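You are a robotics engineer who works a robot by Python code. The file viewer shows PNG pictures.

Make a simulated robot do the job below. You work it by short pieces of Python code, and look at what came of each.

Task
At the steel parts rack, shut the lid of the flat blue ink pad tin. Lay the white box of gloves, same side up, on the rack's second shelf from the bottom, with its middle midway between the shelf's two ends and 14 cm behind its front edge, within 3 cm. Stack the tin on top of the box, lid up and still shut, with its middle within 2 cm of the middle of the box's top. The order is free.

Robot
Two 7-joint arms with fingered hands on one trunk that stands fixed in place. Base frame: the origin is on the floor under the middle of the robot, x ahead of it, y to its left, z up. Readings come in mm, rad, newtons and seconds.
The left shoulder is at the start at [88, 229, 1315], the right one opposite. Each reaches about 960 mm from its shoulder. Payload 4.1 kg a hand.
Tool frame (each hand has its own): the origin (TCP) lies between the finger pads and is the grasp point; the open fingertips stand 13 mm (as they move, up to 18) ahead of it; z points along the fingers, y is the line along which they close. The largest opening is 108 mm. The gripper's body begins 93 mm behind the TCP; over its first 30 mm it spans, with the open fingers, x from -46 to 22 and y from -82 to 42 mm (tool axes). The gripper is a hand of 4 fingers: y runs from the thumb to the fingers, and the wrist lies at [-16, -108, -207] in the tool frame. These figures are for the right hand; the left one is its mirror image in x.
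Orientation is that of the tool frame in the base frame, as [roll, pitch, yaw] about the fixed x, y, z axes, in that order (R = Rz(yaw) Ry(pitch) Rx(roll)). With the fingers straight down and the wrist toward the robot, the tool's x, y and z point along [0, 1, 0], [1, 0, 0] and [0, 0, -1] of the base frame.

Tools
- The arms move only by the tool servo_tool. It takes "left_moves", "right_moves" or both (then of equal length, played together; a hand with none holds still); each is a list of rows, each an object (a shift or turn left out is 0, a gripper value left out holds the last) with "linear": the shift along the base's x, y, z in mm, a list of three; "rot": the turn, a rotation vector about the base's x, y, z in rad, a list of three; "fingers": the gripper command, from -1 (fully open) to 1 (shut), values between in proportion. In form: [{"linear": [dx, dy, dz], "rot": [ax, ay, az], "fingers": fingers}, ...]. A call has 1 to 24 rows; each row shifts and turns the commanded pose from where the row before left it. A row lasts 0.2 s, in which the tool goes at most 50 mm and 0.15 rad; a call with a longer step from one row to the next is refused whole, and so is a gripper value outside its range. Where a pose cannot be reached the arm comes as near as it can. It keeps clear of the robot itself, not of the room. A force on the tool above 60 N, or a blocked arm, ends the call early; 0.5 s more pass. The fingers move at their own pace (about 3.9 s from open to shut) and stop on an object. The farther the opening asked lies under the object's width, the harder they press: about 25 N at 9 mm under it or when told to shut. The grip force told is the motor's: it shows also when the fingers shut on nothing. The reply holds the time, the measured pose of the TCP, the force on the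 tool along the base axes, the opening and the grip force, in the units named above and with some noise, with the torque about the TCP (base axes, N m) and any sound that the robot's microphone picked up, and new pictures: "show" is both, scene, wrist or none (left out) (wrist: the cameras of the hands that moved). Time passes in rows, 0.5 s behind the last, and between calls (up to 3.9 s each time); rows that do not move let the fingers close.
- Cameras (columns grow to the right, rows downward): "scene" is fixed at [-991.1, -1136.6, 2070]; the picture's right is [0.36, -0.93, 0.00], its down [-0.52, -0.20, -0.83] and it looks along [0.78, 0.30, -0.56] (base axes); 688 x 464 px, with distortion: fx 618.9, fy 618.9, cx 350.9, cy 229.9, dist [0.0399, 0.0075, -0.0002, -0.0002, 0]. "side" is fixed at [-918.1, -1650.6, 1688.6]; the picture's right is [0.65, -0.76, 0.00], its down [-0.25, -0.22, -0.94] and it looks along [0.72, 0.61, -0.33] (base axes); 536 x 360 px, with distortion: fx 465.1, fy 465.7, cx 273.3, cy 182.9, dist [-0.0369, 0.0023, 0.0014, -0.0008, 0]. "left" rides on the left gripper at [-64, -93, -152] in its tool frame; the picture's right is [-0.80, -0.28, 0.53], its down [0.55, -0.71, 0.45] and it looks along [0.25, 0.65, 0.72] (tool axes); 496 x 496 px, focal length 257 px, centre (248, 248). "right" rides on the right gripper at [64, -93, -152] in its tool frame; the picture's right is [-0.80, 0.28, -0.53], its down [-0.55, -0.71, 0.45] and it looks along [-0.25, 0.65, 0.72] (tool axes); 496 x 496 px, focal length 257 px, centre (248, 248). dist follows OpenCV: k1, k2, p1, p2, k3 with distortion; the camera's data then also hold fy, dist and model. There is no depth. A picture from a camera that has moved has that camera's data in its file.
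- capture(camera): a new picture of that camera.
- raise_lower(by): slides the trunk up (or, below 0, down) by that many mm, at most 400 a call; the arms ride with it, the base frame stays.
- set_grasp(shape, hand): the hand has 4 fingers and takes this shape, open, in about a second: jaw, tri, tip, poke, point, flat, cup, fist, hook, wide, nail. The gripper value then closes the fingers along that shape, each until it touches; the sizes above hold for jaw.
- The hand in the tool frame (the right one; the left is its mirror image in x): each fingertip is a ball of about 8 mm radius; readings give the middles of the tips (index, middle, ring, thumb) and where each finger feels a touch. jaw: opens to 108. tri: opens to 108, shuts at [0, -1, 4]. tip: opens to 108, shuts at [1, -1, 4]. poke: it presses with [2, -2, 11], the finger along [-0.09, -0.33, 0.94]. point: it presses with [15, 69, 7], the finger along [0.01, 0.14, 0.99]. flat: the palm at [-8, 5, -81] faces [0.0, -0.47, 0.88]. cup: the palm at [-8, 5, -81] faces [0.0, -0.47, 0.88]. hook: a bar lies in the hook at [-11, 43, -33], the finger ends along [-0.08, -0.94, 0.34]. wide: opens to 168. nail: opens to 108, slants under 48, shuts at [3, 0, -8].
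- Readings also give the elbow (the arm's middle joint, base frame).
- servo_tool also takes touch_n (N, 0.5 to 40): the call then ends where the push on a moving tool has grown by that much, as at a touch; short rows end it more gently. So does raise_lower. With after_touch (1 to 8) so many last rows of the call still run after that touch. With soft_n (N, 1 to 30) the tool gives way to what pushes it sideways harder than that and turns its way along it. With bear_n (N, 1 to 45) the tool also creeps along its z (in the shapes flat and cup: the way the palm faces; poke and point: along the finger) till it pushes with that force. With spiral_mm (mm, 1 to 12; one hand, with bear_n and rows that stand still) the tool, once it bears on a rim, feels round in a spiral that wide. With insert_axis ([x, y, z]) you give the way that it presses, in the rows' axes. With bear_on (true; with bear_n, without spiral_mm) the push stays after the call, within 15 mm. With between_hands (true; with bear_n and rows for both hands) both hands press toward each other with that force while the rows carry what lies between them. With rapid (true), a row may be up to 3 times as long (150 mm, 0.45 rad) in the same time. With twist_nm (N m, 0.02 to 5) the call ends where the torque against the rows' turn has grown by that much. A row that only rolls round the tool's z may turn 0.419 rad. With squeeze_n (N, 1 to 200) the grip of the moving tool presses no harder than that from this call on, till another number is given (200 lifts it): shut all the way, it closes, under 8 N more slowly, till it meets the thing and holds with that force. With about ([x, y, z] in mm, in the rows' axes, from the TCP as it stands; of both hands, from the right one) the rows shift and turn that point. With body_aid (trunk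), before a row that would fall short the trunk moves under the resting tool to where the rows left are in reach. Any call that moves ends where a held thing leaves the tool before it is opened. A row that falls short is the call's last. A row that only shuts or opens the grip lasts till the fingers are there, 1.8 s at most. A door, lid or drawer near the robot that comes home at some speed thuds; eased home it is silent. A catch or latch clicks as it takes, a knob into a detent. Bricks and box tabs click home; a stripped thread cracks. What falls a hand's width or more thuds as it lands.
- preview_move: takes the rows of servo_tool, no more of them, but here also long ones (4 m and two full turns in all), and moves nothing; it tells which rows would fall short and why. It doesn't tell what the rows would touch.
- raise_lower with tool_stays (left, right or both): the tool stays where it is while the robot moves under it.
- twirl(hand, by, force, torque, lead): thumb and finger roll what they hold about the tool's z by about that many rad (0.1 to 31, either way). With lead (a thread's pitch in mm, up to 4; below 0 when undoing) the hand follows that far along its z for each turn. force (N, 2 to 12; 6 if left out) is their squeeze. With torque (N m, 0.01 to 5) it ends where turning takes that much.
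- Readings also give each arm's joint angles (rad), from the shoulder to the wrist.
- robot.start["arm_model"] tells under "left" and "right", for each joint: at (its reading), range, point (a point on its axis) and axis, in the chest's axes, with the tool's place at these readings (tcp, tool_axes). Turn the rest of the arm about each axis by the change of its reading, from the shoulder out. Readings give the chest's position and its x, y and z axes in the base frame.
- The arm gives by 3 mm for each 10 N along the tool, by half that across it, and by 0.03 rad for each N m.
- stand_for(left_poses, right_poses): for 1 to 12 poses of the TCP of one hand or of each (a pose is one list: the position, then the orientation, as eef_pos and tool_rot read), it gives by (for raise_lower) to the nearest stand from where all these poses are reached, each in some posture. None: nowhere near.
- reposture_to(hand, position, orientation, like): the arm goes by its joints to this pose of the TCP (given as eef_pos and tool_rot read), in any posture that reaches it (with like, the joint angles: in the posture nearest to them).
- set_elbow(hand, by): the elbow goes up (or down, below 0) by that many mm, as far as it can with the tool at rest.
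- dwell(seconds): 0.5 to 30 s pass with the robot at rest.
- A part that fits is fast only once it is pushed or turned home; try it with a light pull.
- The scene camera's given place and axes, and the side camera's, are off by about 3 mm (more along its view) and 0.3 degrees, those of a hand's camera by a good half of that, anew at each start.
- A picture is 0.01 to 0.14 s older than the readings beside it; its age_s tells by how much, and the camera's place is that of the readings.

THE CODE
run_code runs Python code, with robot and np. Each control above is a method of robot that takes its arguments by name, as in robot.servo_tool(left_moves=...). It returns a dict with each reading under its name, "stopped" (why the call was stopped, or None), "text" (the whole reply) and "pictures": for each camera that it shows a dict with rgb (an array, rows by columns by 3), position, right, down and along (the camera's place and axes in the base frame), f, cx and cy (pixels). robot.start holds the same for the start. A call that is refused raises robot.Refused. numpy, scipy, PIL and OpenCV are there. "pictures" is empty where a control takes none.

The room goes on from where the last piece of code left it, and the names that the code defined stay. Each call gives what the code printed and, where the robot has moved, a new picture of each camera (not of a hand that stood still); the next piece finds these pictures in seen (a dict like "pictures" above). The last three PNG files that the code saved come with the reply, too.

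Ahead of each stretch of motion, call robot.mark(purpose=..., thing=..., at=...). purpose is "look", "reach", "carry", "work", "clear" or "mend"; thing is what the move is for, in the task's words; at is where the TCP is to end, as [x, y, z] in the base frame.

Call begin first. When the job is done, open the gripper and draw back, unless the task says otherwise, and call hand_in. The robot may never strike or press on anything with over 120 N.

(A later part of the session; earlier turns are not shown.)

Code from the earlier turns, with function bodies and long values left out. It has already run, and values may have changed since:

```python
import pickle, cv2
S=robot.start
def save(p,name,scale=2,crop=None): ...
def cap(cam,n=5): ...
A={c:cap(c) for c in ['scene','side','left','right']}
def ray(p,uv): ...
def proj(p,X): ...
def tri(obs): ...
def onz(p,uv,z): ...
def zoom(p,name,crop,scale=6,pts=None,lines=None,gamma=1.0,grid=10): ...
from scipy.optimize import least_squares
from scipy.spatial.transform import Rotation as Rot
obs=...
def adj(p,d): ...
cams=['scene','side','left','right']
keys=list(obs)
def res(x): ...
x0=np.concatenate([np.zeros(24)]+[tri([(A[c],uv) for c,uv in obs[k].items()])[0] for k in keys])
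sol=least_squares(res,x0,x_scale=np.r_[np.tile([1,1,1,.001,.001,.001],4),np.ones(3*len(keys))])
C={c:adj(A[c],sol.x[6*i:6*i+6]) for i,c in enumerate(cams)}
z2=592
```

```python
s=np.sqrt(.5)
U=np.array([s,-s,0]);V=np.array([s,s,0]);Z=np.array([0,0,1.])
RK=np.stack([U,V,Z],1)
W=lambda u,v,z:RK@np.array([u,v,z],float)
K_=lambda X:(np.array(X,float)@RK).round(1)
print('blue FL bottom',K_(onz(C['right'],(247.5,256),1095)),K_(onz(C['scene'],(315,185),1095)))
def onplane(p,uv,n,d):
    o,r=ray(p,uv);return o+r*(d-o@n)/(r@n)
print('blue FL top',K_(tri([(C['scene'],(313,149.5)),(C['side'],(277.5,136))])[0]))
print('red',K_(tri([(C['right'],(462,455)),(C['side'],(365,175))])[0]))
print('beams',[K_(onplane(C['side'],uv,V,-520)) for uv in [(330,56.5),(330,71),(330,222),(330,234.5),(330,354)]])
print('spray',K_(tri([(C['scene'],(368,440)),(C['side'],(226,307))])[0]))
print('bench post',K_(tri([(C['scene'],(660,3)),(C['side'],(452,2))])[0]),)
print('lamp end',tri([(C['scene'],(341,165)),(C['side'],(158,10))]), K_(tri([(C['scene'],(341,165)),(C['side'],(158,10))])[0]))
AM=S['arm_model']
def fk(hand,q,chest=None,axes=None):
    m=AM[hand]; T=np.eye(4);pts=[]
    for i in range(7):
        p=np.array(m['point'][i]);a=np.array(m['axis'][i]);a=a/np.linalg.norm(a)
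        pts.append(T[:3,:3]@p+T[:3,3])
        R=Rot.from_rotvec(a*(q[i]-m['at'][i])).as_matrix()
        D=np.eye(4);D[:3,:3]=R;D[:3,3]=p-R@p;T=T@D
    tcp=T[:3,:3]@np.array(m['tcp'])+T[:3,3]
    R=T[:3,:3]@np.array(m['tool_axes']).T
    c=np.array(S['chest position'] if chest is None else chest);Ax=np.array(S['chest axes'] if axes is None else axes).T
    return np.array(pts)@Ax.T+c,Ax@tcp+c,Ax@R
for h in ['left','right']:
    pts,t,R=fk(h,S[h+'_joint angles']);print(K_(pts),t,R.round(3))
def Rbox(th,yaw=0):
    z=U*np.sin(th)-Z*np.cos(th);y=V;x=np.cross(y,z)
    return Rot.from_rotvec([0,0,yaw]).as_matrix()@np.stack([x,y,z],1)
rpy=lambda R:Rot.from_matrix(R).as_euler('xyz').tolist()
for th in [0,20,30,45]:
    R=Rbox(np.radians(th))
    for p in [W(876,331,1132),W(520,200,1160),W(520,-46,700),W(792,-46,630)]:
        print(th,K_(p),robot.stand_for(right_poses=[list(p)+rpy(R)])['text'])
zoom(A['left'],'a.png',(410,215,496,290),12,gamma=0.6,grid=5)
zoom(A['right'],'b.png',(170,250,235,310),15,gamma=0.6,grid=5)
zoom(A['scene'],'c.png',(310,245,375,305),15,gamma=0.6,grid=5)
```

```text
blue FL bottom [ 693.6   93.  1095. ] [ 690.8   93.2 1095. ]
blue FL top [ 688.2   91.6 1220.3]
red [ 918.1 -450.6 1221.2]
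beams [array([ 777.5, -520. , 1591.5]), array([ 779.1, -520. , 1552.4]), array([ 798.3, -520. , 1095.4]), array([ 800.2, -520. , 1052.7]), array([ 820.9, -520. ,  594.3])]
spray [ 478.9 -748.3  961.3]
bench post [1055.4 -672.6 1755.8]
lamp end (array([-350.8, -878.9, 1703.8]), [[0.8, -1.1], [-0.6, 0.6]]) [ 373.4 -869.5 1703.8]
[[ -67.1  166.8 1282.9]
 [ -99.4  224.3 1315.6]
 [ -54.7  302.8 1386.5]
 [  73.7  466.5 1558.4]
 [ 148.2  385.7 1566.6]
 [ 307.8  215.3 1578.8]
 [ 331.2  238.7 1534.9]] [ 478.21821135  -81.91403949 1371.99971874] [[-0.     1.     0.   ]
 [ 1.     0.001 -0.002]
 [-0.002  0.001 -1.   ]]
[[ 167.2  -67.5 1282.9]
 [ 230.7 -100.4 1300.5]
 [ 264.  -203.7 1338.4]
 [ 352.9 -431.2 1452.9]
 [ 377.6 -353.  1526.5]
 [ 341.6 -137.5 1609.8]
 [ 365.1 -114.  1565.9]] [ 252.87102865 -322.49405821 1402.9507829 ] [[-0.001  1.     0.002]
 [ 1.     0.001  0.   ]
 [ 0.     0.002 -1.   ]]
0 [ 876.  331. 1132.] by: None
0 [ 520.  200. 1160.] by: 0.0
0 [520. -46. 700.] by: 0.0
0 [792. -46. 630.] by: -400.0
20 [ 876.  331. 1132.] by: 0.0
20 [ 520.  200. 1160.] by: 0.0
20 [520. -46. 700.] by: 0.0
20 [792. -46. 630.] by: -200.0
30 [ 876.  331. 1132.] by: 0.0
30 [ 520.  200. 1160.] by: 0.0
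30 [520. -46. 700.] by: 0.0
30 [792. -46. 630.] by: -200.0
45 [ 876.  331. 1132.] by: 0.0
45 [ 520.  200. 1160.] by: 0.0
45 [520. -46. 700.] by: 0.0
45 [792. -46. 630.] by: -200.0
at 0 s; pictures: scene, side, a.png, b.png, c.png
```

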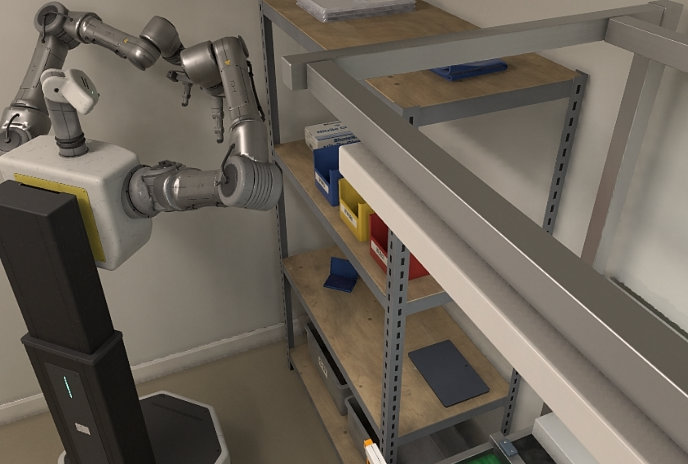

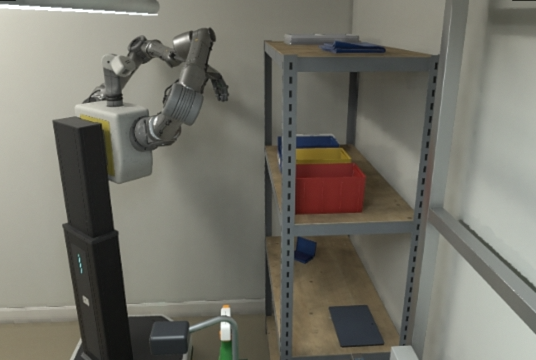

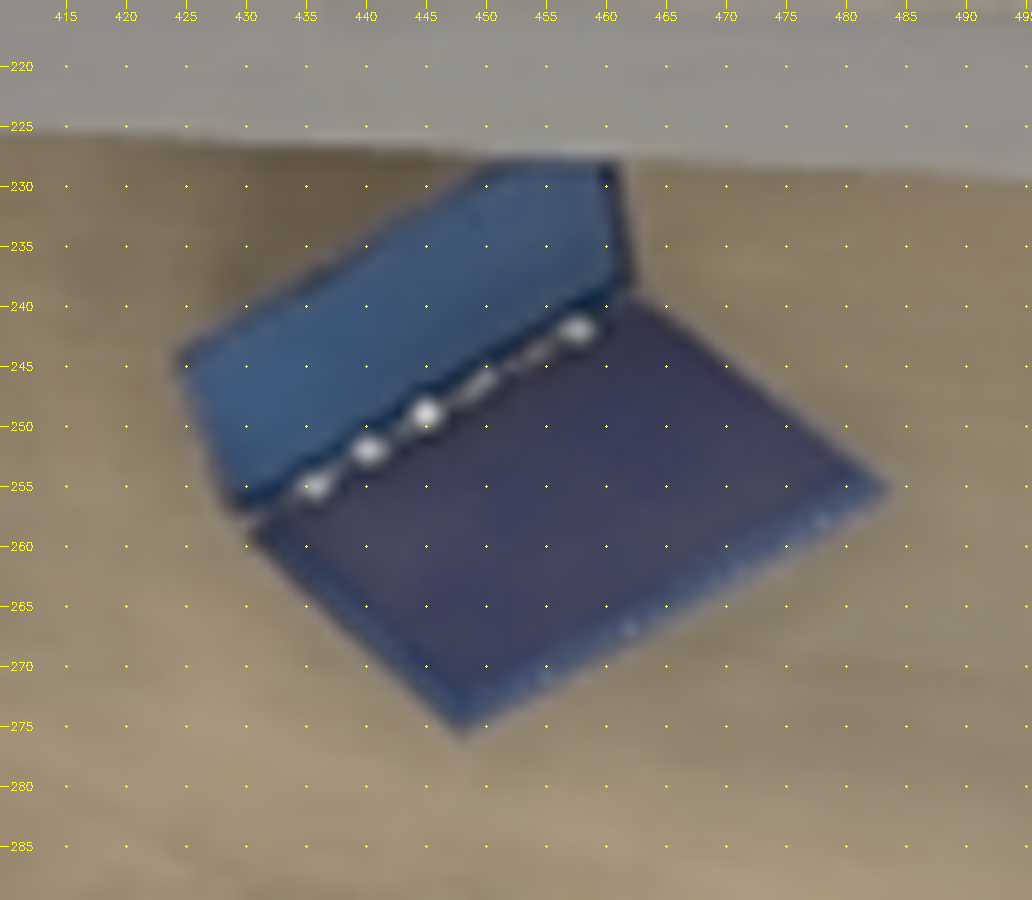

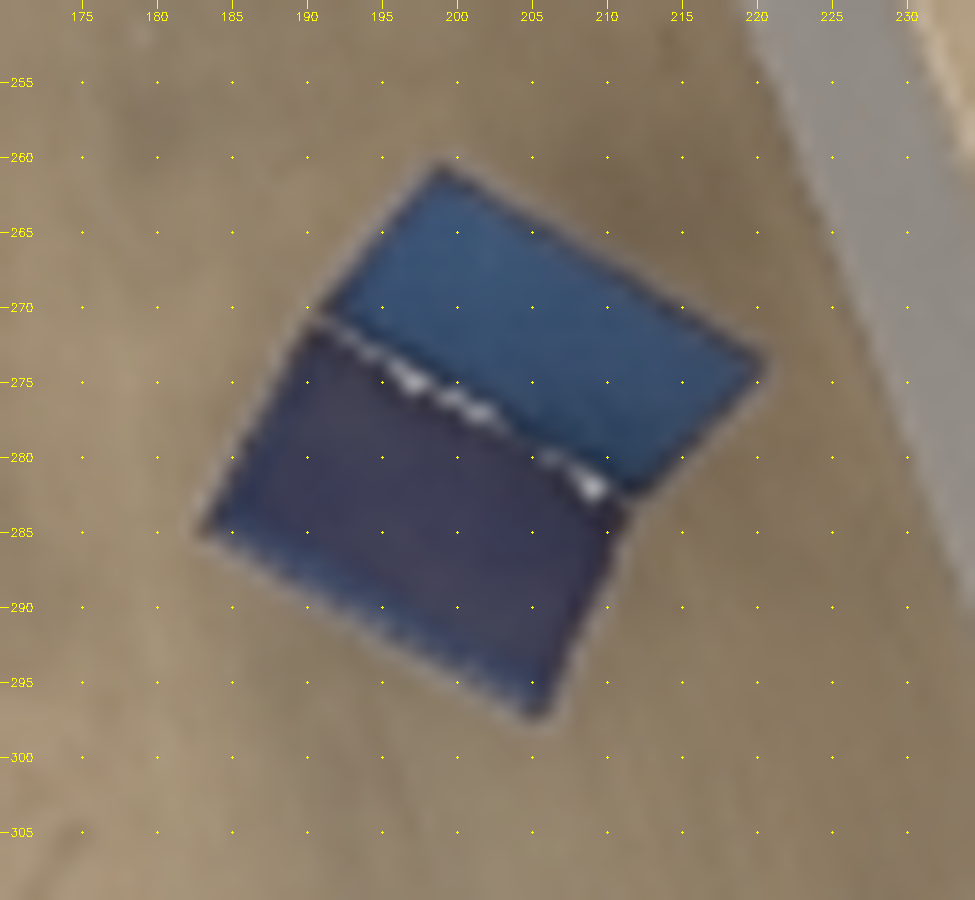

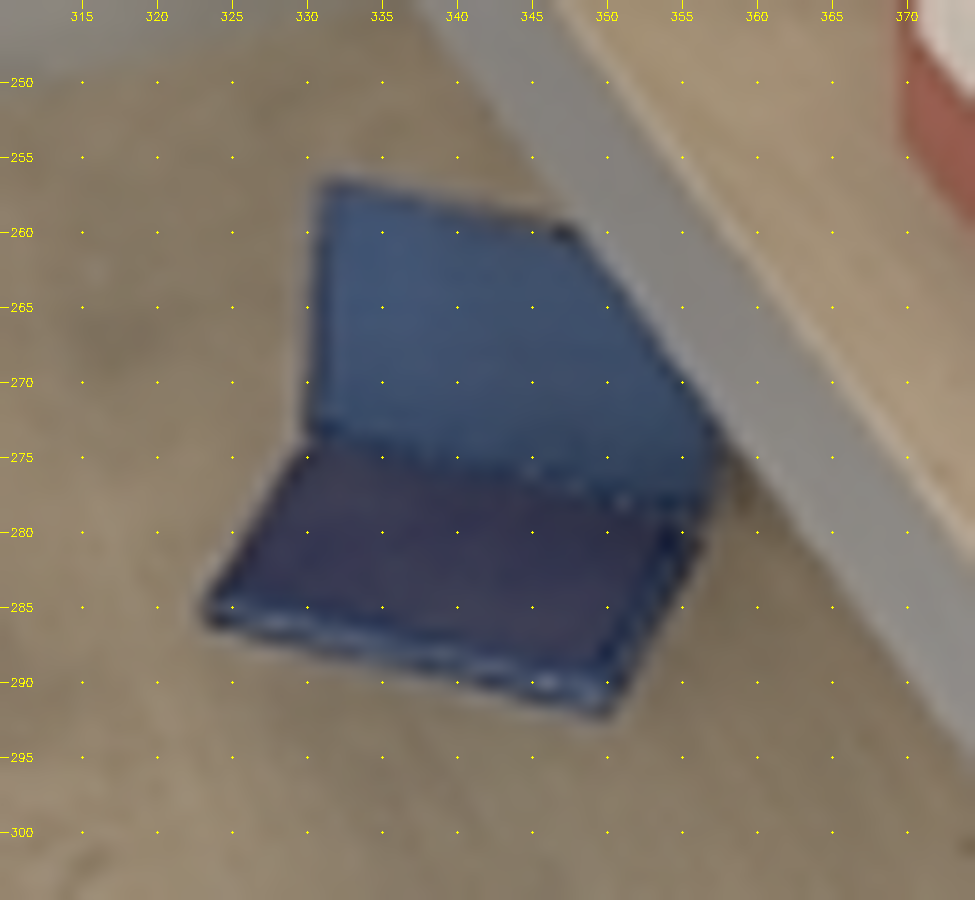

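```python
from scipy.interpolate import PchipInterpolator, CubicSpline
from scipy.spatial.transform import Slerp
print('left wall',[K_(onz(C['right'],uv,0)) for uv in [(0,276),(130,259)]],K_(onz(C['scene'],(0,425),0)))
last=S
def pose(h,r=None):
    r=r or last
    return np.array(r[h+'_eef_pos'],float),Rot.from_euler('xyz',r[h+'_tool_rot']).as_matrix()
def path(wps,step=40,astep=0.11,ease=True,n=None):
    P=np.array([w[0] for w in wps],float);Rs=Rot.from_matrix([w[1] for w in wps])
    d=[max(np.linalg.norm(P[i+1]-P[i])/step,(Rs[i+1]*Rs[i].inv()).magnitude()/astep,1e-3) for i in range(len(P)-1)]
    t=np.r_[0,np.cumsum(d)]
    f=PchipInterpolator(t,P@RK);sl=Slerp(t,Rs)
    tt=np.linspace(0,t[-1],600);pp=f(tt);rr=sl(tt)
    ds=np.maximum(np.linalg.norm(np.diff(pp,axis=0),axis=1)/step,(rr[1:]*rr[:-1].inv()).magnitude()/astep)
    L=np.r_[0,np.cumsum(ds)]
    if n is None: n=int(np.ceil(L[-1]+(1.3 if ease else 0)))
    w=np.ones(n)
    if ease and n>=4: w[0]=.55;w[-1]=.35;w[-2]=.8
    c=np.r_[0,np.cumsum(w)]/w.sum()*L[-1]
    ti=np.clip(np.interp(c,L,tt),0,t[-1])
    return list(zip(f(ti)@RK.T,sl(ti).as_matrix()))
def rows(ps,fingers=None):
    out=[]
    for (a,Ra),(b,Rb) in zip(ps[:-1],ps[1:]):
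        r=dict(linear=(b-a).tolist(),rot=Rot.from_matrix(Rb@Ra.T).as_rotvec().tolist())
        if fingers is not None: r['fingers']=fingers
        out.append(r)
    return out
def ik(h,q,p,R,chest=None):
    q=np.array(q,float);rg=np.array(AM[h]['range'])
    def e(q):
        _,t,Rr=fk(h,q,chest);return np.r_[(p-t)/300,Rot.from_matrix(R@Rr.T).as_rotvec()]
    for it in range(15):
        e0=e(q)
        if np.linalg.norm(e0)<1e-3:break
        J=np.stack([(e0-e(q+1e-5*np.eye(7)[i]))/1e-5 for i in range(7)],1)
        q=np.clip(q+J.T@np.linalg.solve(J@J.T+1e-4*np.eye(6),e0),rg[:,0],rg[:,1])
    return q,np.linalg.norm(e0)
def sim(h,ps,q=None,chest=None,every=2):
    q=last[h+'_joint angles'] if q is None else q
    chest=last['chest position'] if chest is None else chest
    for i,(p,R) in enumerate(ps):
        q,e=ik(h,q,p,R,chest);pts,_,_=fk(h,q,chest)
        if i%every==0 or i==len(ps)-1: print(i,K_(p).round(),'elb',K_(pts[3]).round(),'wr',K_(pts[5]).round(),q.round(2),round(e,3))
    return q
p0,R0=pose('right')
Rb=Rbox(np.radians(30))
ps=path([(p0,R0),(W(540,70,1290),Rbox(np.radians(14),-0.4)),(W(690,235,1235),Rb)])
print(len(ps));q=sim('right',ps)
ps2=path([ps[-1],(W(840,325,1200),Rb),(W(876,331,1132),Rb)]);q=sim('right',ps2,q)
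r=robot.preview_move(right_moves=rows(ps)+rows(ps2));print(r)
ps3=path([ps2[-1],(W(860,320,1155),Rb),(W(740,262,1160),Rb),(W(515,260,1160),Rb)]);q=sim('right',ps3,q)
ch=np.array(S['chest position'])-[0,0,400]
ps4=path([(W(515,260,760),Rb),(W(650,60,720),Rb),(W(792,-46,630),Rb)]);q=sim('right',ps4,q,ch)
ps5=path([ps4[-1],(W(792,-30,720),Rb),(np.array([720,-443,700]),R0),(np.array([698,-443,603]),R0)]);q=sim('right',ps5,q,ch)
```

```text
left wall [array([159.2, 587.6,   0. ]), array([740.6, 587.6,   0. ])] [-510.   589.2    0. ]
14
0 [ 410.  -49. 1401.] elb [ 354. -431. 1452.] wr [ 345. -137. 1608.] [ 1.42  2.32 -0.49  2.22 -0.91  1.52 -2.56] 0.0
2 [ 445.  -19. 1364.] elb [ 387. -417. 1452.] wr [ 378. -107. 1571.] [ 1.4   2.23 -0.59  2.28 -1.04  1.41 -2.63] 0.0
4 [ 491.   23. 1323.] elb [ 442. -386. 1448.] wr [ 420.  -64. 1529.] [ 1.32  2.08 -0.65  2.28 -1.23  1.31 -2.7 ] 0.0
6 [ 540.   70. 1290.] elb [ 503. -340. 1427.] wr [ 466.  -17. 1495.] [ 1.25  1.88 -0.68  2.21 -1.42  1.29 -2.8 ] 0.0
8 [ 589.  121. 1266.] elb [ 546. -296. 1401.] wr [ 509.   28. 1465.] [ 1.22  1.71 -0.73  2.11 -1.59  1.25 -2.94] 0.0
10 [ 638.  174. 1247.] elb [ 574. -251. 1383.] wr [ 552.   75. 1441.] [ 1.26  1.57 -0.85  1.97 -1.7   1.17 -3.  ] 0.129
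12 [ 682.  225. 1236.] elb [ 584. -212. 1402.] wr [ 593.  120. 1426.] [ 1.49  1.49 -1.2   1.8  -1.69  0.99 -3.  ] 0.312
13 [ 690.  235. 1235.] elb [ 582. -203. 1417.] wr [ 601.  128. 1424.] [ 1.6   1.47 -1.35  1.76 -1.66  0.92 -3.  ] 0.347
0 [ 690.  235. 1235.] elb [ 578. -203. 1430.] wr [ 601.  128. 1424.] [ 1.69  1.48 -1.46  1.76 -1.64  0.88 -3.  ] 0.343
2 [ 739.  270. 1232.] elb [ 590. -162. 1423.] wr [ 651.  165. 1423.] [ 1.67  1.37 -1.49  1.54 -1.56  0.84 -3.  ] 0.495
4 [ 803.  310. 1217.] elb [ 608. -103. 1374.] wr [ 719.  208. 1413.] [ 1.49  1.19 -1.25  1.2  -1.55  0.9  -3.  ] 0.732
6 [ 860.  329. 1174.] elb [ 611.  -51. 1324.] wr [ 782.  229. 1374.] [ 1.37  1.02 -1.07  0.87 -1.56  0.91 -3.  ] 0.998
8 [ 876.  331. 1132.] elb [ 610.  -37. 1298.] wr [ 802.  231. 1335.] [ 1.31  0.96 -1.02  0.77 -1.57  0.87 -3.  ] 1.094
{'stopped': None, 'text': 'right hand would fall short: row 10, 11, 12, 14, 15, 16, 17, 18 (row 10: joint 7 at its end (1 is at the shoulder); short by 20.0 mm and 0.052 rad; another posture of the arm reaches the last pose; with body_aid the robot looks for a place from which the rows are in reach)\nright fingertips at the last pose, as now bent (base frame): [[891.0, -337.0, 1126.0], [903.0, -348.0, 1135.0], [913.0, -358.0, 1148.0], [814.0, -432.0, 1135.0]]', 'right hand would fall short': 'row 10, 11, 12, 14, 15, 16, 17, 18 (row 10: joint 7 at its end (1 is at the shoulder); short by 20.0 mm and 0.052 rad; another posture of the arm reaches the last pose; with body_aid the robot looks for a place from which the rows are in reach)', 'right fingertips at the last pose, as now bent (base frame)': [[891.0, -337.0, 1126.0], [903.0, -348.0, 1135.0], [913.0, -358.0, 1148.0], [814.0, -432.0, 1135.0]], 'pictures': {}}
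0 [ 876.  331. 1132.] elb [ 610.  -37. 1298.] wr [ 802.  231. 1335.] [ 1.31  0.96 -1.02  0.77 -1.57  0.87 -3.  ] 1.094
2 [ 838.  306. 1157.] elb [ 614.  -94. 1328.] wr [ 757.  204. 1355.] [ 1.34  1.13 -1.14  1.08 -1.57  0.85 -3.  ] 0.865
4 [ 775.  270. 1160.] elb [ 603. -154. 1379.] wr [ 688.  166. 1352.] [ 1.48  1.32 -1.42  1.45 -1.6   0.74 -3.  ] 0.569
6 [ 703.  261. 1160.] elb [ 581. -161. 1448.] wr [ 614.  154. 1348.] [ 1.83  1.37 -1.85  1.73 -1.71  0.62 -3.  ] 0.208
8 [ 630.  260. 1160.] elb [ 572. -154. 1472.] wr [ 540.  152. 1347.] [ 1.95  1.35 -1.9   1.95 -1.9   0.71 -2.87] 0.0
10 [ 557.  260. 1160.] elb [ 568. -133. 1486.] wr [ 468.  152. 1347.] [ 1.99  1.3  -1.85  2.14 -2.02  0.85 -2.6 ] 0.0
12 [ 515.  260. 1160.] elb [ 565. -112. 1494.] wr [ 426.  152. 1347.] [ 2.01  1.24 -1.81  2.23 -2.06  0.95 -2.45] 0.0
0 [515. 260. 760.] elb [ 565. -112. 1094.] wr [426. 152. 947.] [ 2.01  1.24 -1.81  2.23 -2.06  0.95 -2.45] 0.0
2 [542. 208. 757.] elb [ 562. -184. 1081.] wr [452.  99. 944.] [ 2.01  1.43 -1.87  2.29 -2.06  0.88 -2.58] 0.0
4 [582. 143. 746.] elb [ 540. -272. 1052.] wr [492.  35. 933.] [ 2.    1.67 -1.96  2.3  -2.01  0.76 -2.83] 0.0
6 [627.  85. 729.] elb [ 508. -337. 1023.] wr [538. -23. 917.] [ 2.    1.87 -2.09  2.22 -1.89  0.62 -3.  ] 0.187
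8 [679.  33. 707.] elb [ 486. -367. 1006.] wr [592. -71. 900.] [ 1.81  1.97 -2.04  2.06 -1.63  0.48 -3.  ] 0.622
10 [732. -10. 673.] elb [ 478. -384.  955.] wr [ 677. -124. 1011.] [ 2.65  2.12 -2.57  1.73 -1.1   0.72 -3.  ] 1.561
12 [782. -41. 637.] elb [ 458. -373.  792.] wr [ 732. -228.  911.] [ 2.97  2.57 -2.57  1.45 -1.52  1.06 -3.  ] 1.58
13 [792. -46. 630.] elb [ 458. -373.  792.] wr [ 739. -237.  904.] [ 2.97  2.57 -2.57  1.41 -1.54  1.06 -3.  ] 1.638
0 [792. -46. 630.] elb [ 458. -373.  792.] wr [ 738. -236.  905.] [ 2.97  2.57 -2.57  1.41 -1.54  1.05 -3.  ] 1.626
2 [792. -40. 690.] elb [ 461. -374.  802.] wr [ 732. -224.  922.] [ 2.97  2.54 -2.57  1.45 -1.54  1.09 -3.  ] 1.527
4 [794. -11. 720.] elb [ 475. -378.  848.] wr [ 728. -209.  982.] [ 2.97  2.41 -2.57  1.47 -1.46  1.04 -3.  ] 1.36
6 [801.  50. 718.] elb [ 538. -304. 1009.] wr [726. -46. 921.] [ 1.61  1.76 -1.9   1.6  -1.17  0.49 -3.  ] 0.783
8 [811. 122. 714.] elb [ 575. -258.  965.] wr [735.  29. 915.] [ 1.23  1.58 -1.33  1.5  -1.48  0.7  -3.  ] 0.299
10 [820. 178. 707.] elb [ 597. -204.  950.] wr [749.  89. 912.] [ 1.27  1.42 -1.31  1.37 -1.56  0.8  -3.  ] 0.034
12 [820. 195. 684.] elb [ 604. -185.  939.] wr [755. 106. 891.] [ 1.27  1.37 -1.33  1.31 -1.57  0.81 -2.86] 0.001
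14 [809. 184. 616.] elb [ 604. -190.  916.] wr [744.  96. 823.] [ 1.18  1.35 -1.37  1.35 -1.64  0.69 -2.8 ] 0.0
15 [807. 180. 603.] elb [ 604. -192.  912.] wr [742.  92. 810.] [ 1.16  1.35 -1.37  1.36 -1.66  0.67 -2.78] 0.001
at 0 s; pictures: scene, side
```

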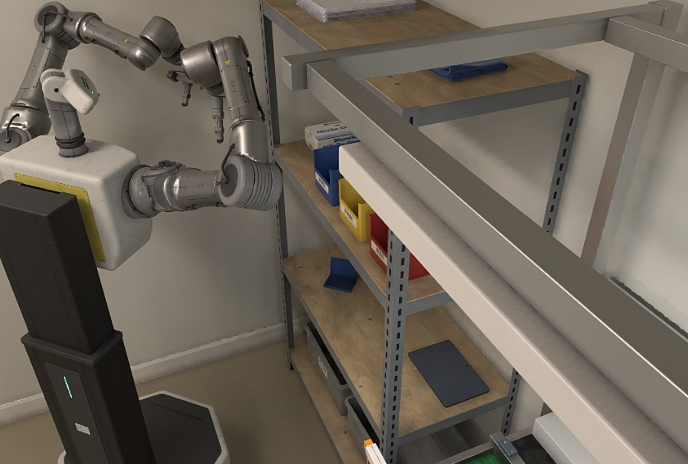

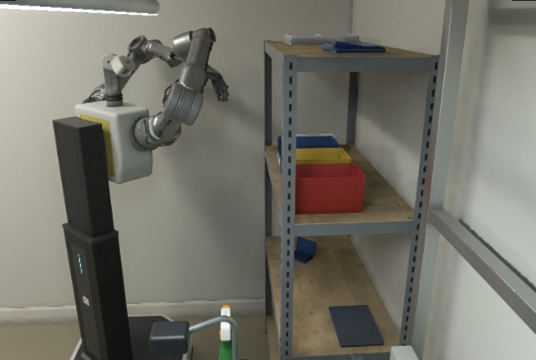

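```python
def ik2(h,q0,p,R,chest=None,ez=None):
    rg=np.array(AM[h]['range'])
    def e(q):
        pts,t,Rr=fk(h,q,chest)
        return np.r_[(p-t)/100,3*Rot.from_matrix(R@Rr.T).as_rotvec(),0.003*(q-q0),0 if ez is None else (pts[3,2]-ez)/1000]
    r=least_squares(e,np.clip(q0,rg[:,0]+.01,rg[:,1]-.01),bounds=(rg[:,0],rg[:,1]))
    return r.x,np.linalg.norm(r.fun[:6])
qf=np.array([1.3,1.5,-0.9,1.9,1.4,-1.1,0.])
for th in [20,30,40]:
  for ez in [1300,1350,1400]:
    q,e=ik2('right',qf,W(876,331,1132),Rbox(np.radians(th)),ez=ez);print(th,q.round(2),round(e,3),K_(fk('right',q)[0][[3,4,5]]).round().tolist())
qs=np.array(S['right_joint angles'])
for tgt,R in [(W(560,130,1250),Rb),(W(540,150,1200),Rb),(W(500,80,1180),Rbox(0.3,-0.2))]:
    q,e=ik2('right',qf,tgt,R,ez=1400);print(q.round(2),e)
    for a in np.linspace(0,1,9):
        pts,t,Rr=fk('right',qs+(q-qs)*a);d=(tgt-p0)/np.linalg.norm(tgt-p0)
        print('  ',K_(t).round(),'elb',K_(pts[3]).round(),'wr',K_(pts[5]).round(),'off',np.linalg.norm(np.cross(t-p0,d)).round())
```

```text
20 [ 1.31  0.99 -1.07  1.15  1.48 -0.94 -0.48] 0.0 [[611.0, -48.0, 1300.0], [679.0, 38.0, 1308.0], [820.0, 223.0, 1332.0]]
20 [ 1.49  1.03 -1.44  1.15  1.72 -0.77 -0.48] 0.0 [[608.0, -47.0, 1350.0], [676.0, 39.0, 1347.0], [820.0, 223.0, 1332.0]]
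20 [ 1.69  1.01 -1.84  1.12  2.05 -0.61 -0.59] 0.0 [[595.0, -27.0, 1400.0], [667.0, 56.0, 1388.0], [820.0, 223.0, 1332.0]]
30 [ 1.29  1.05 -1.17  1.33  1.25 -0.81 -0.3 ] 0.0 [[614.0, -74.0, 1300.0], [671.0, 20.0, 1300.0], [787.0, 223.0, 1319.0]]
30 [ 1.47  1.1  -1.52  1.34  1.38 -0.64 -0.23] 0.0 [[610.0, -71.0, 1350.0], [668.0, 22.0, 1337.0], [787.0, 223.0, 1319.0]]
30 [ 1.68  1.08 -1.89  1.34  1.54 -0.45 -0.19] 0.0 [[599.0, -54.0, 1400.0], [660.0, 34.0, 1374.0], [787.0, 223.0, 1319.0]]
40 [ 1.27  1.1  -1.27  1.45  0.95 -0.72 -0.09] 0.0 [[615.0, -90.0, 1300.0], [664.0, 8.0, 1288.0], [755.0, 223.0, 1301.0]]
40 [ 1.47  1.13 -1.62  1.46  0.98 -0.56  0.08] 0.0 [[611.0, -85.0, 1350.0], [663.0, 9.0, 1324.0], [755.0, 223.0, 1301.0]]
40 [ 1.68  1.11 -2.01  1.45  0.95 -0.37  0.31] 0.0 [[601.0, -67.0, 1400.0], [657.0, 19.0, 1360.0], [755.0, 223.0, 1301.0]]
[ 0.8   1.5  -0.25  2.51  1.38 -1.42  0.27] 0.2957829800883185
   [ 407.  -49. 1403.] elb [ 353. -431. 1453.] wr [ 342. -138. 1610.] off 2.0
   [ 328.   47. 1442.] elb [ 389. -412. 1459.] wr [ 352. -116. 1609.] off 132.0
   [ 274.  103. 1528.] elb [ 425. -392. 1458.] wr [ 370.  -96. 1607.] off 235.0
   [ 290.  133. 1623.] elb [ 458. -371. 1450.] wr [ 392.  -76. 1601.] off 304.0
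   [ 376.  158. 1674.] elb [ 490. -350. 1435.] wr [ 419.  -55. 1588.] off 343.0
   [ 492.  184. 1645.] elb [ 518. -329. 1414.] wr [ 446.  -32. 1567.] off 341.0
   [ 581.  198. 1538.] elb [ 541. -309. 1387.] wr [ 472.   -9. 1537.] off 278.0
   [ 609.  185. 1392.] elb [ 560. -291. 1355.] wr [ 491.   13. 1499.] off 160.0
   [ 580.  138. 1260.] elb [ 574. -274. 1319.] wr [ 502.   33. 1454.] off 21.0
[ 0.8   1.31 -0.35  2.51  1.21 -1.53  0.3 ] 0.49248433939234604
   [ 407.  -49. 1403.] elb [ 353. -431. 1453.] wr [ 342. -138. 1610.] off 2.0
   [ 333.   52. 1440.] elb [ 398. -408. 1457.] wr [ 359. -111. 1606.] off 133.0
   [ 283.  112. 1523.] elb [ 441. -383. 1453.] wr [ 381.  -86. 1598.] off 237.0
   [ 303.  147. 1614.] elb [ 482. -356. 1439.] wr [ 407.  -61. 1586.] off 303.0
   [ 394.  177. 1658.] elb [ 517. -328. 1417.] wr [ 434.  -35. 1567.] off 341.0
   [ 510.  208. 1617.] elb [ 547. -300. 1387.] wr [ 461.   -8. 1539.] off 344.0
   [ 593.  226. 1498.] elb [ 570. -273. 1350.] wr [ 483.   20. 1503.] off 287.0
   [ 612.  216. 1345.] elb [ 586. -248. 1308.] wr [ 497.   46. 1459.] off 173.0
   [ 574.  170. 1211.] elb [ 593. -225. 1261.] wr [ 501.   70. 1410.] off 36.0
[-1.15  1.99  1.35  2.51  1.42 -0.97  0.55] 0.6064072569013739
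   [ 407.  -49. 1403.] elb [ 353. -431. 1453.] wr [ 342. -138. 1610.] off 2.0
   [ 329.   44. 1420.] elb [ 369. -405. 1488.] wr [ 342.  -94. 1609.] off 124.0
   [ 271.  118. 1466.] elb [ 393. -376. 1509.] wr [ 353.  -55. 1601.] off 225.0
   [ 270.  178. 1523.] elb [ 422. -349. 1515.] wr [ 373.  -22. 1586.] off 291.0
   [ 334.  227. 1552.] elb [ 450. -328. 1508.] wr [ 399.    3. 1564.] off 323.0
   [ 433.  253. 1519.] elb [ 474. -316. 1492.] wr [ 428.   20. 1534.] off 321.0
   [ 520.  241. 1425.] elb [ 492. -313. 1470.] wr [ 458.   27. 1496.] off 270.0
   [ 558.  187. 1302.] elb [ 502. -317. 1448.] wr [ 482.   26. 1453.] off 170.0
   [ 542.  101. 1194.] elb [ 503. -328. 1430.] wr [ 499.   15. 1408.] off 47.0
at 0 s; pictures: none, as the robot has not moved
```

```python
qc=np.array([1.6,1.2,-1.7,1.5,-2.0,0.6,-2.8])
for th in [35,40,45,50,55]:
  for ez in [1300,1350,1400,1450]:
    q,e=ik2('right',qc,W(870,331,1134),Rbox(np.radians(th)),ez=ez);print(th,q.round(2),round(e,3),K_(fk('right',q)[0][[3,5]]).round().tolist())
for th in [35,40,45,50]:
    Rb=Rbox(np.radians(th))
    ps=path([(p0,R0),(W(560,120,1290),Rbox(np.radians(th*.6),-0.4)),(W(690,250,1235),Rb)])
    ps2=path([ps[-1],(W(820,325,1195),Rb),(W(870,331,1134),Rb)])
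    print(th,len(ps),len(ps2),robot.preview_move(right_moves=rows(ps)+rows(ps2))['text'])
```

```text
35 [ 2.    0.92 -2.57  1.23 -1.62  0.04 -3.  ] 0.52 [[559.0, -1.0, 1478.0], [717.0, 212.0, 1278.0]]
35 [ 2.    0.92 -2.57  1.23 -1.62  0.05 -3.  ] 0.52 [[559.0, -1.0, 1479.0], [716.0, 212.0, 1278.0]]
35 [ 2.    0.92 -2.57  1.23 -1.62  0.05 -3.  ] 0.52 [[559.0, -1.0, 1479.0], [716.0, 212.0, 1279.0]]
35 [ 2.    0.92 -2.57  1.24 -1.62  0.05 -3.  ] 0.52 [[559.0, -2.0, 1479.0], [716.0, 211.0, 1279.0]]
40 [ 2.    0.9  -2.57  1.21 -1.66  0.05 -3.  ] 0.335 [[558.0, 4.0, 1477.0], [720.0, 215.0, 1279.0]]
40 [ 2.    0.9  -2.57  1.21 -1.66  0.05 -3.  ] 0.335 [[558.0, 4.0, 1478.0], [720.0, 215.0, 1279.0]]
40 [ 2.    0.9  -2.57  1.21 -1.66  0.05 -3.  ] 0.335 [[558.0, 4.0, 1478.0], [720.0, 215.0, 1280.0]]
40 [ 2.    0.9  -2.57  1.21 -1.66  0.05 -3.  ] 0.335 [[558.0, 4.0, 1478.0], [719.0, 215.0, 1280.0]]
45 [ 1.99  0.89 -2.57  1.19 -1.7   0.06 -3.  ] 0.15 [[557.0, 10.0, 1476.0], [723.0, 219.0, 1280.0]]
45 [ 1.99  0.89 -2.57  1.19 -1.7   0.06 -3.  ] 0.15 [[557.0, 9.0, 1477.0], [723.0, 219.0, 1280.0]]
45 [ 2.    0.89 -2.57  1.19 -1.7   0.06 -3.  ] 0.15 [[557.0, 9.0, 1477.0], [722.0, 219.0, 1281.0]]
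45 [ 2.    0.89 -2.57  1.19 -1.7   0.06 -3.  ] 0.15 [[557.0, 9.0, 1477.0], [722.0, 219.0, 1281.0]]
50 [ 1.87  1.01 -2.22  1.22 -1.99  0.26 -3.  ] 0.046 [[580.0, -26.0, 1447.0], [719.0, 222.0, 1275.0]]
50 [ 1.89  0.99 -2.26  1.21 -1.97  0.24 -3.  ] 0.033 [[577.0, -22.0, 1451.0], [720.0, 222.0, 1276.0]]
50 [ 1.91  0.98 -2.31  1.21 -1.93  0.22 -3.  ] 0.019 [[574.0, -17.0, 1456.0], [720.0, 222.0, 1278.0]]
50 [ 1.93  0.96 -2.37  1.2  -1.89  0.19 -3.  ] 0.004 [[570.0, -11.0, 1461.0], [722.0, 223.0, 1279.0]]
55 [ 1.71  1.09 -1.89  1.29 -2.27  0.45 -3.  ] 0.027 [[597.0, -56.0, 1409.0], [708.0, 222.0, 1263.0]]
55 [ 1.72  1.08 -1.91  1.29 -2.26  0.44 -3.  ] 0.015 [[596.0, -54.0, 1412.0], [709.0, 223.0, 1264.0]]
55 [ 1.73  1.08 -1.93  1.28 -2.24  0.43 -3.  ] 0.004 [[595.0, -52.0, 1415.0], [709.0, 223.0, 1266.0]]
55 [ 1.88  0.99 -2.2   1.29 -2.31  0.34 -2.73] 0.0 [[577.0, -22.0, 1450.0], [710.0, 223.0, 1266.0]]
35 14 9 right hand would fall short: row 12, 13, 14, 15, 16, 17, 18 (row 12: joint 3, 7 at its end (1 is at the shoulder); short by 27.0 mm and 0.07 rad; another posture of the arm reaches the last pose; with body_aid the robot looks for a place from which the rows are in reach)
right fingertips at the last pose, as now bent (base frame): [[887.0, -334.0, 1127.0], [899.0, -344.0, 1138.0], [908.0, -353.0, 1151.0], [809.0, -428.0, 1138.0]]
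40 14 9 right hand would fall short: row 15, 16, 17, 19 (row 15: joint 3, 7 at its end (1 is at the shoulder); short by 24.0 mm and 0.0 rad; another posture of the arm reaches the last pose; with body_aid the robot looks for a place from which the rows are in reach)
right fingertips at the last pose, as now bent (base frame): [[888.0, -334.0, 1126.0], [899.0, -344.0, 1139.0], [907.0, -352.0, 1153.0], [809.0, -428.0, 1138.0]]
45 14 9 right hand would fall short: row 18 (row 18: joint 3, 7 at its end (1 is at the shoulder); short by 36.0 mm and 0.017 rad; another posture of the arm reaches the last pose; with body_aid the robot looks for a place from which the rows are in reach)
right fingertips at the last pose, as now bent (base frame): [[888.0, -335.0, 1126.0], [899.0, -343.0, 1140.0], [905.0, -350.0, 1155.0], [809.0, -428.0, 1139.0]]
50 14 9 every row is in reach
right fingertips at the last pose, as now bent (base frame): [[889.0, -335.0, 1126.0], [899.0, -343.0, 1141.0], [905.0, -349.0, 1157.0], [809.0, -428.0, 1139.0]]
at 0 s; pictures: scene, side
```

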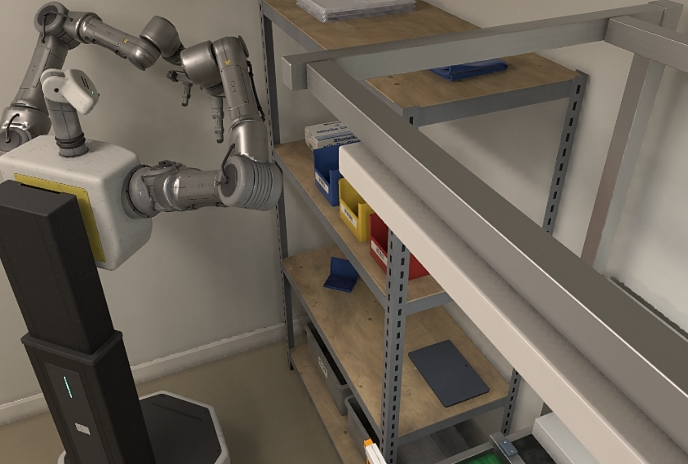

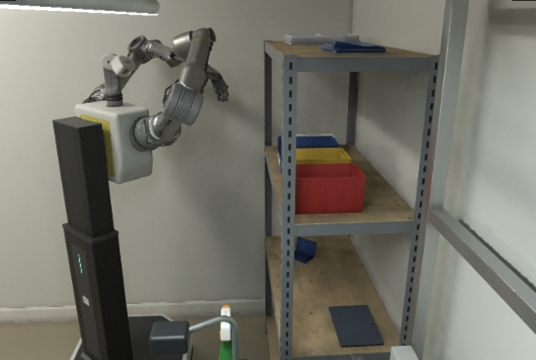

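```python
import time
_c={}
def fkf(h,q):
    m=_c.get(h)
    if m is None:
        M=AM[h];ax=np.array(M['axis']);ax/=np.linalg.norm(ax,axis=1)[:,None]
        Ks=[np.array([[0,-a[2],a[1]],[a[2],0,-a[0]],[-a[1],a[0],0]]) for a in ax]
        Rt=Rot.from_matrix(np.array(M['tool_axes']).T).as_matrix()
        m=_c[h]=(np.array(M['point']),ax,Ks,[k@k for k in Ks],np.array(M['at']),np.array(M['tcp']),Rt)
    P,ax,Ks,K2,at,tcp,Rt=m
    R=np.eye(3);t=np.zeros(3);pts=np.zeros((7,3));axs=np.zeros((7,3))
    for i in range(7):
        pts[i]=R@P[i]+t;axs[i]=R@ax[i];d=q[i]-at[i]
        R=R@(np.eye(3)+np.sin(d)*Ks[i]+(1-np.cos(d))*K2[i]);t=pts[i]-R@P[i]
    return pts,axs,R@tcp+t,R@Rt
CH0=np.array(S['chest position']);RG=np.array(AM['right']['range'])
def jac(h,q,p,R,dz):
    pts,axs,t,Rr=fkf(h,q)
    J=np.vstack([np.cross(axs,t-pts).T/300,axs.T])
    e=np.r_[(p-CH0-[0,0,dz]-t)/300,cv2.Rodrigues(R@Rr.T)[0].ravel()]
    return J,e,pts+CH0+[0,0,dz]
def ikfree(h,q,p,R,dz,n=60):
    q=np.array(q,float)
    for i in range(n):
        J,e,pts=jac(h,q,p,R,dz)
        if np.linalg.norm(e)<1e-3: return q,J,pts
        d=J.T@np.linalg.solve(J@J.T+1e-4*np.eye(6),e);q+=d/max(1,np.abs(d).max()/0.2)
    return None
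def family(h,q,p,R,dz):
    r=ikfree(h,q,p,R,dz)
    if r is None: return []
    out=[(r[0],r[2])]
    for sg in [1,-1]:
        q,J,_=r;n0=sg*np.linalg.svd(J)[2][-1]
        for k in range(22):
            n=np.linalg.svd(J)[2][-1];n*=np.sign(n@n0);n0=n
            rr=ikfree(h,q+0.1*n,p,R,dz,8)
            if rr is None: break
            q,J,pts=rr;out.append((q,pts))
    return out
marg=lambda q:np.minimum(q-RG[:,0],RG[:,1]-q)
def best(q,p,R,dz):
    f=family('right',q,p,R,dz)
    if not f: return 'none'
    q,pts=max(f,key=lambda a:marg(a[0]).min()+0.02*np.sort(marg(a[0]))[1])
    return f"m={marg(q).min():.2f} j{marg(q).argmin()+1} {q.round(2)} elb {K_(pts[3]).round()}"
print('present')
for dz in [-150,0,150]:
  for th in [35,45]:
    for yaw in [0,-0.2]:
      print(dz,th,yaw,best(qc,W(870,331,1134),Rbox(np.radians(th),yaw),dz))
print('flipped')
for th in [15,25]:
  for p,yaw,dz in [(W(876,331,1130),0,0),(W(600,230,1230),0,0),(W(520,280,1160),0,0),(W(520,280,1160),0.3,0),(W(650,100,730),0,-400),(W(792,-46,630),0,-400),(W(792,-46,630),-.6,-400)]:
      print(th,K_(p),yaw,dz,best(qf,p,Rbox(np.radians(th),yaw),dz))
for p in [np.array([698,-443,600]),W(792,-46,665)]:
    print('tin',best(qf,p,R0,-400),'|',best(qc,p,R0,-400))
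```

```text
present
-150 35 0 m=-0.97 j7 [ 1.52  1.06 -1.11  0.89 -1.59  0.98 -3.98] elb [ 605.  -55. 1226.]
-150 35 -0.2 m=-0.66 j7 [ 1.71  1.07 -1.49  0.91 -1.56  0.9  -3.66] elb [ 592.  -46. 1272.]
-150 45 0 m=-0.83 j7 [ 1.67  1.15 -1.48  1.06 -1.57  0.74 -3.83] elb [ 597.  -78. 1266.]
-150 45 -0.2 m=-0.47 j7 [ 1.89  1.08 -1.85  1.06 -1.61  0.71 -3.48] elb [ 576.  -48. 1315.]
0 35 0 m=-0.88 j7 [ 1.38  1.08 -1.31  1.01 -1.54  0.68 -3.88] elb [ 613.  -72. 1327.]
0 35 -0.2 m=-0.46 j7 [ 1.6   1.05 -1.71  1.03 -1.6   0.61 -3.46] elb [ 603.  -46. 1381.]
0 45 0 m=-0.57 j7 [ 1.68  1.09 -1.9   1.14 -1.6   0.37 -3.57] elb [ 600.  -60. 1401.]
0 45 -0.2 m=0.02 j7 [ 1.97  0.85 -2.51  1.13 -1.6   0.26 -2.98] elb [ 554.   25. 1472.]
150 35 0 m=-0.91 j7 [ 1.18  0.96 -1.35  0.92 -1.57  0.45 -3.91] elb [ 609.  -57. 1400.]
150 35 -0.2 m=-0.27 j7 [ 1.51  0.9  -2.    0.94 -1.6   0.31 -3.27] elb [ 601.   -2. 1479.]
150 45 0 m=0.35 j3 [ 1.64  0.86 -2.21  1.08 -2.34  0.17 -2.58] elb [ 590.   19. 1513.]
150 45 -0.2 m=0.43 j7 [ 1.61  0.83 -2.13  1.07 -2.27  0.4  -2.57] elb [ 588.   29. 1505.]
flipped
15 [ 876.  331. 1130.] 0 0 m=0.99 j4 [ 1.37  0.97 -1.15  1.03  1.66 -0.96 -0.56] elb [ 608.  -33. 1316.]
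15 [ 600.  230. 1230.] 0 0 m=0.27 j4 [ 0.87  1.01 -0.25  2.25  1.25 -1.7   0.22] elb [ 603. -131. 1205.]
15 [ 520.  280. 1160.] 0 0 m=0.14 j4 [ 2.26  1.2  -2.4   2.37  0.77 -0.51  1.17] elb [ 536. -116. 1541.]
15 [ 520.  280. 1160.] 0.3 0 m=0.19 j4 [ 0.78  0.71 -0.27  2.32  1.13 -1.77  0.03] elb [ 566.  -62. 1112.]
15 [650. 100. 730.] 0 -400 m=0.19 j4 [ 0.26  1.56 -0.14  2.32  1.36 -1.02  0.03] elb [ 535. -340.  887.]
15 [792. -46. 630.] 0 -400 m=0.68 j4 [-0.07  1.72 -0.17  1.83  1.9  -0.65 -0.8 ] elb [ 506. -371.  933.]
15 [792. -46. 630.] -0.6 -400 m=0.49 j4 [-0.18  1.58 -0.08  2.02  0.99 -0.79  0.39] elb [ 496. -386.  883.]
25 [ 876.  331. 1130.] 0 0 m=1.22 j4 [ 1.37  1.05 -1.28  1.25  1.45 -0.79 -0.37] elb [ 612.  -63. 1322.]
25 [ 600.  230. 1230.] 0 0 m=0.18 j4 [ 0.86  0.93 -0.25  2.33  1.05 -1.8   0.16] elb [ 598. -110. 1181.]
25 [ 520.  280. 1160.] 0 0 m=0.10 j4 [ 2.27  1.15 -2.43  2.42  0.58 -0.68  1.29] elb [ 531.  -97. 1548.]
25 [ 520.  280. 1160.] 0.3 0 m=0.13 j3 [ 2.23  1.25 -2.43  2.38  0.55 -0.43  0.98] elb [ 543. -132. 1529.]
25 [650. 100. 730.] 0 -400 m=0.09 j4 [ 0.21  1.58 -0.18  2.42  1.09 -0.98  0.13] elb [ 530. -347.  891.]
25 [792. -46. 630.] 0 -400 m=0.55 j4 [-0.34  1.72  0.01  1.96  1.55 -0.46 -0.59] elb [ 490. -386.  934.]
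25 [792. -46. 630.] -0.6 -400 m=0.44 j4 [-0.1   1.7  -0.33  2.08  0.65 -0.74  0.67] elb [ 503. -375.  922.]
tin m=0.80 j4 [ 0.58  1.06 -0.5   1.71  0.87 -1.17  0.58] elb [ 574. -200.  748.] | m=0.23 j7 [ 1.25  1.35 -1.54  1.36 -1.6   0.6  -2.78] elb [ 605. -184.  929.]
tin m=0.57 j4 [-0.16  1.49  0.14  1.95  1.27 -0.98  0.38] elb [ 494. -386.  853.] | m=-0.27 j7 [-0.06  1.77 -0.23  1.55 -1.27  0.65 -3.28] elb [ 505. -368.  951.]
at 0 s; pictures: none, as the robot has not moved
```

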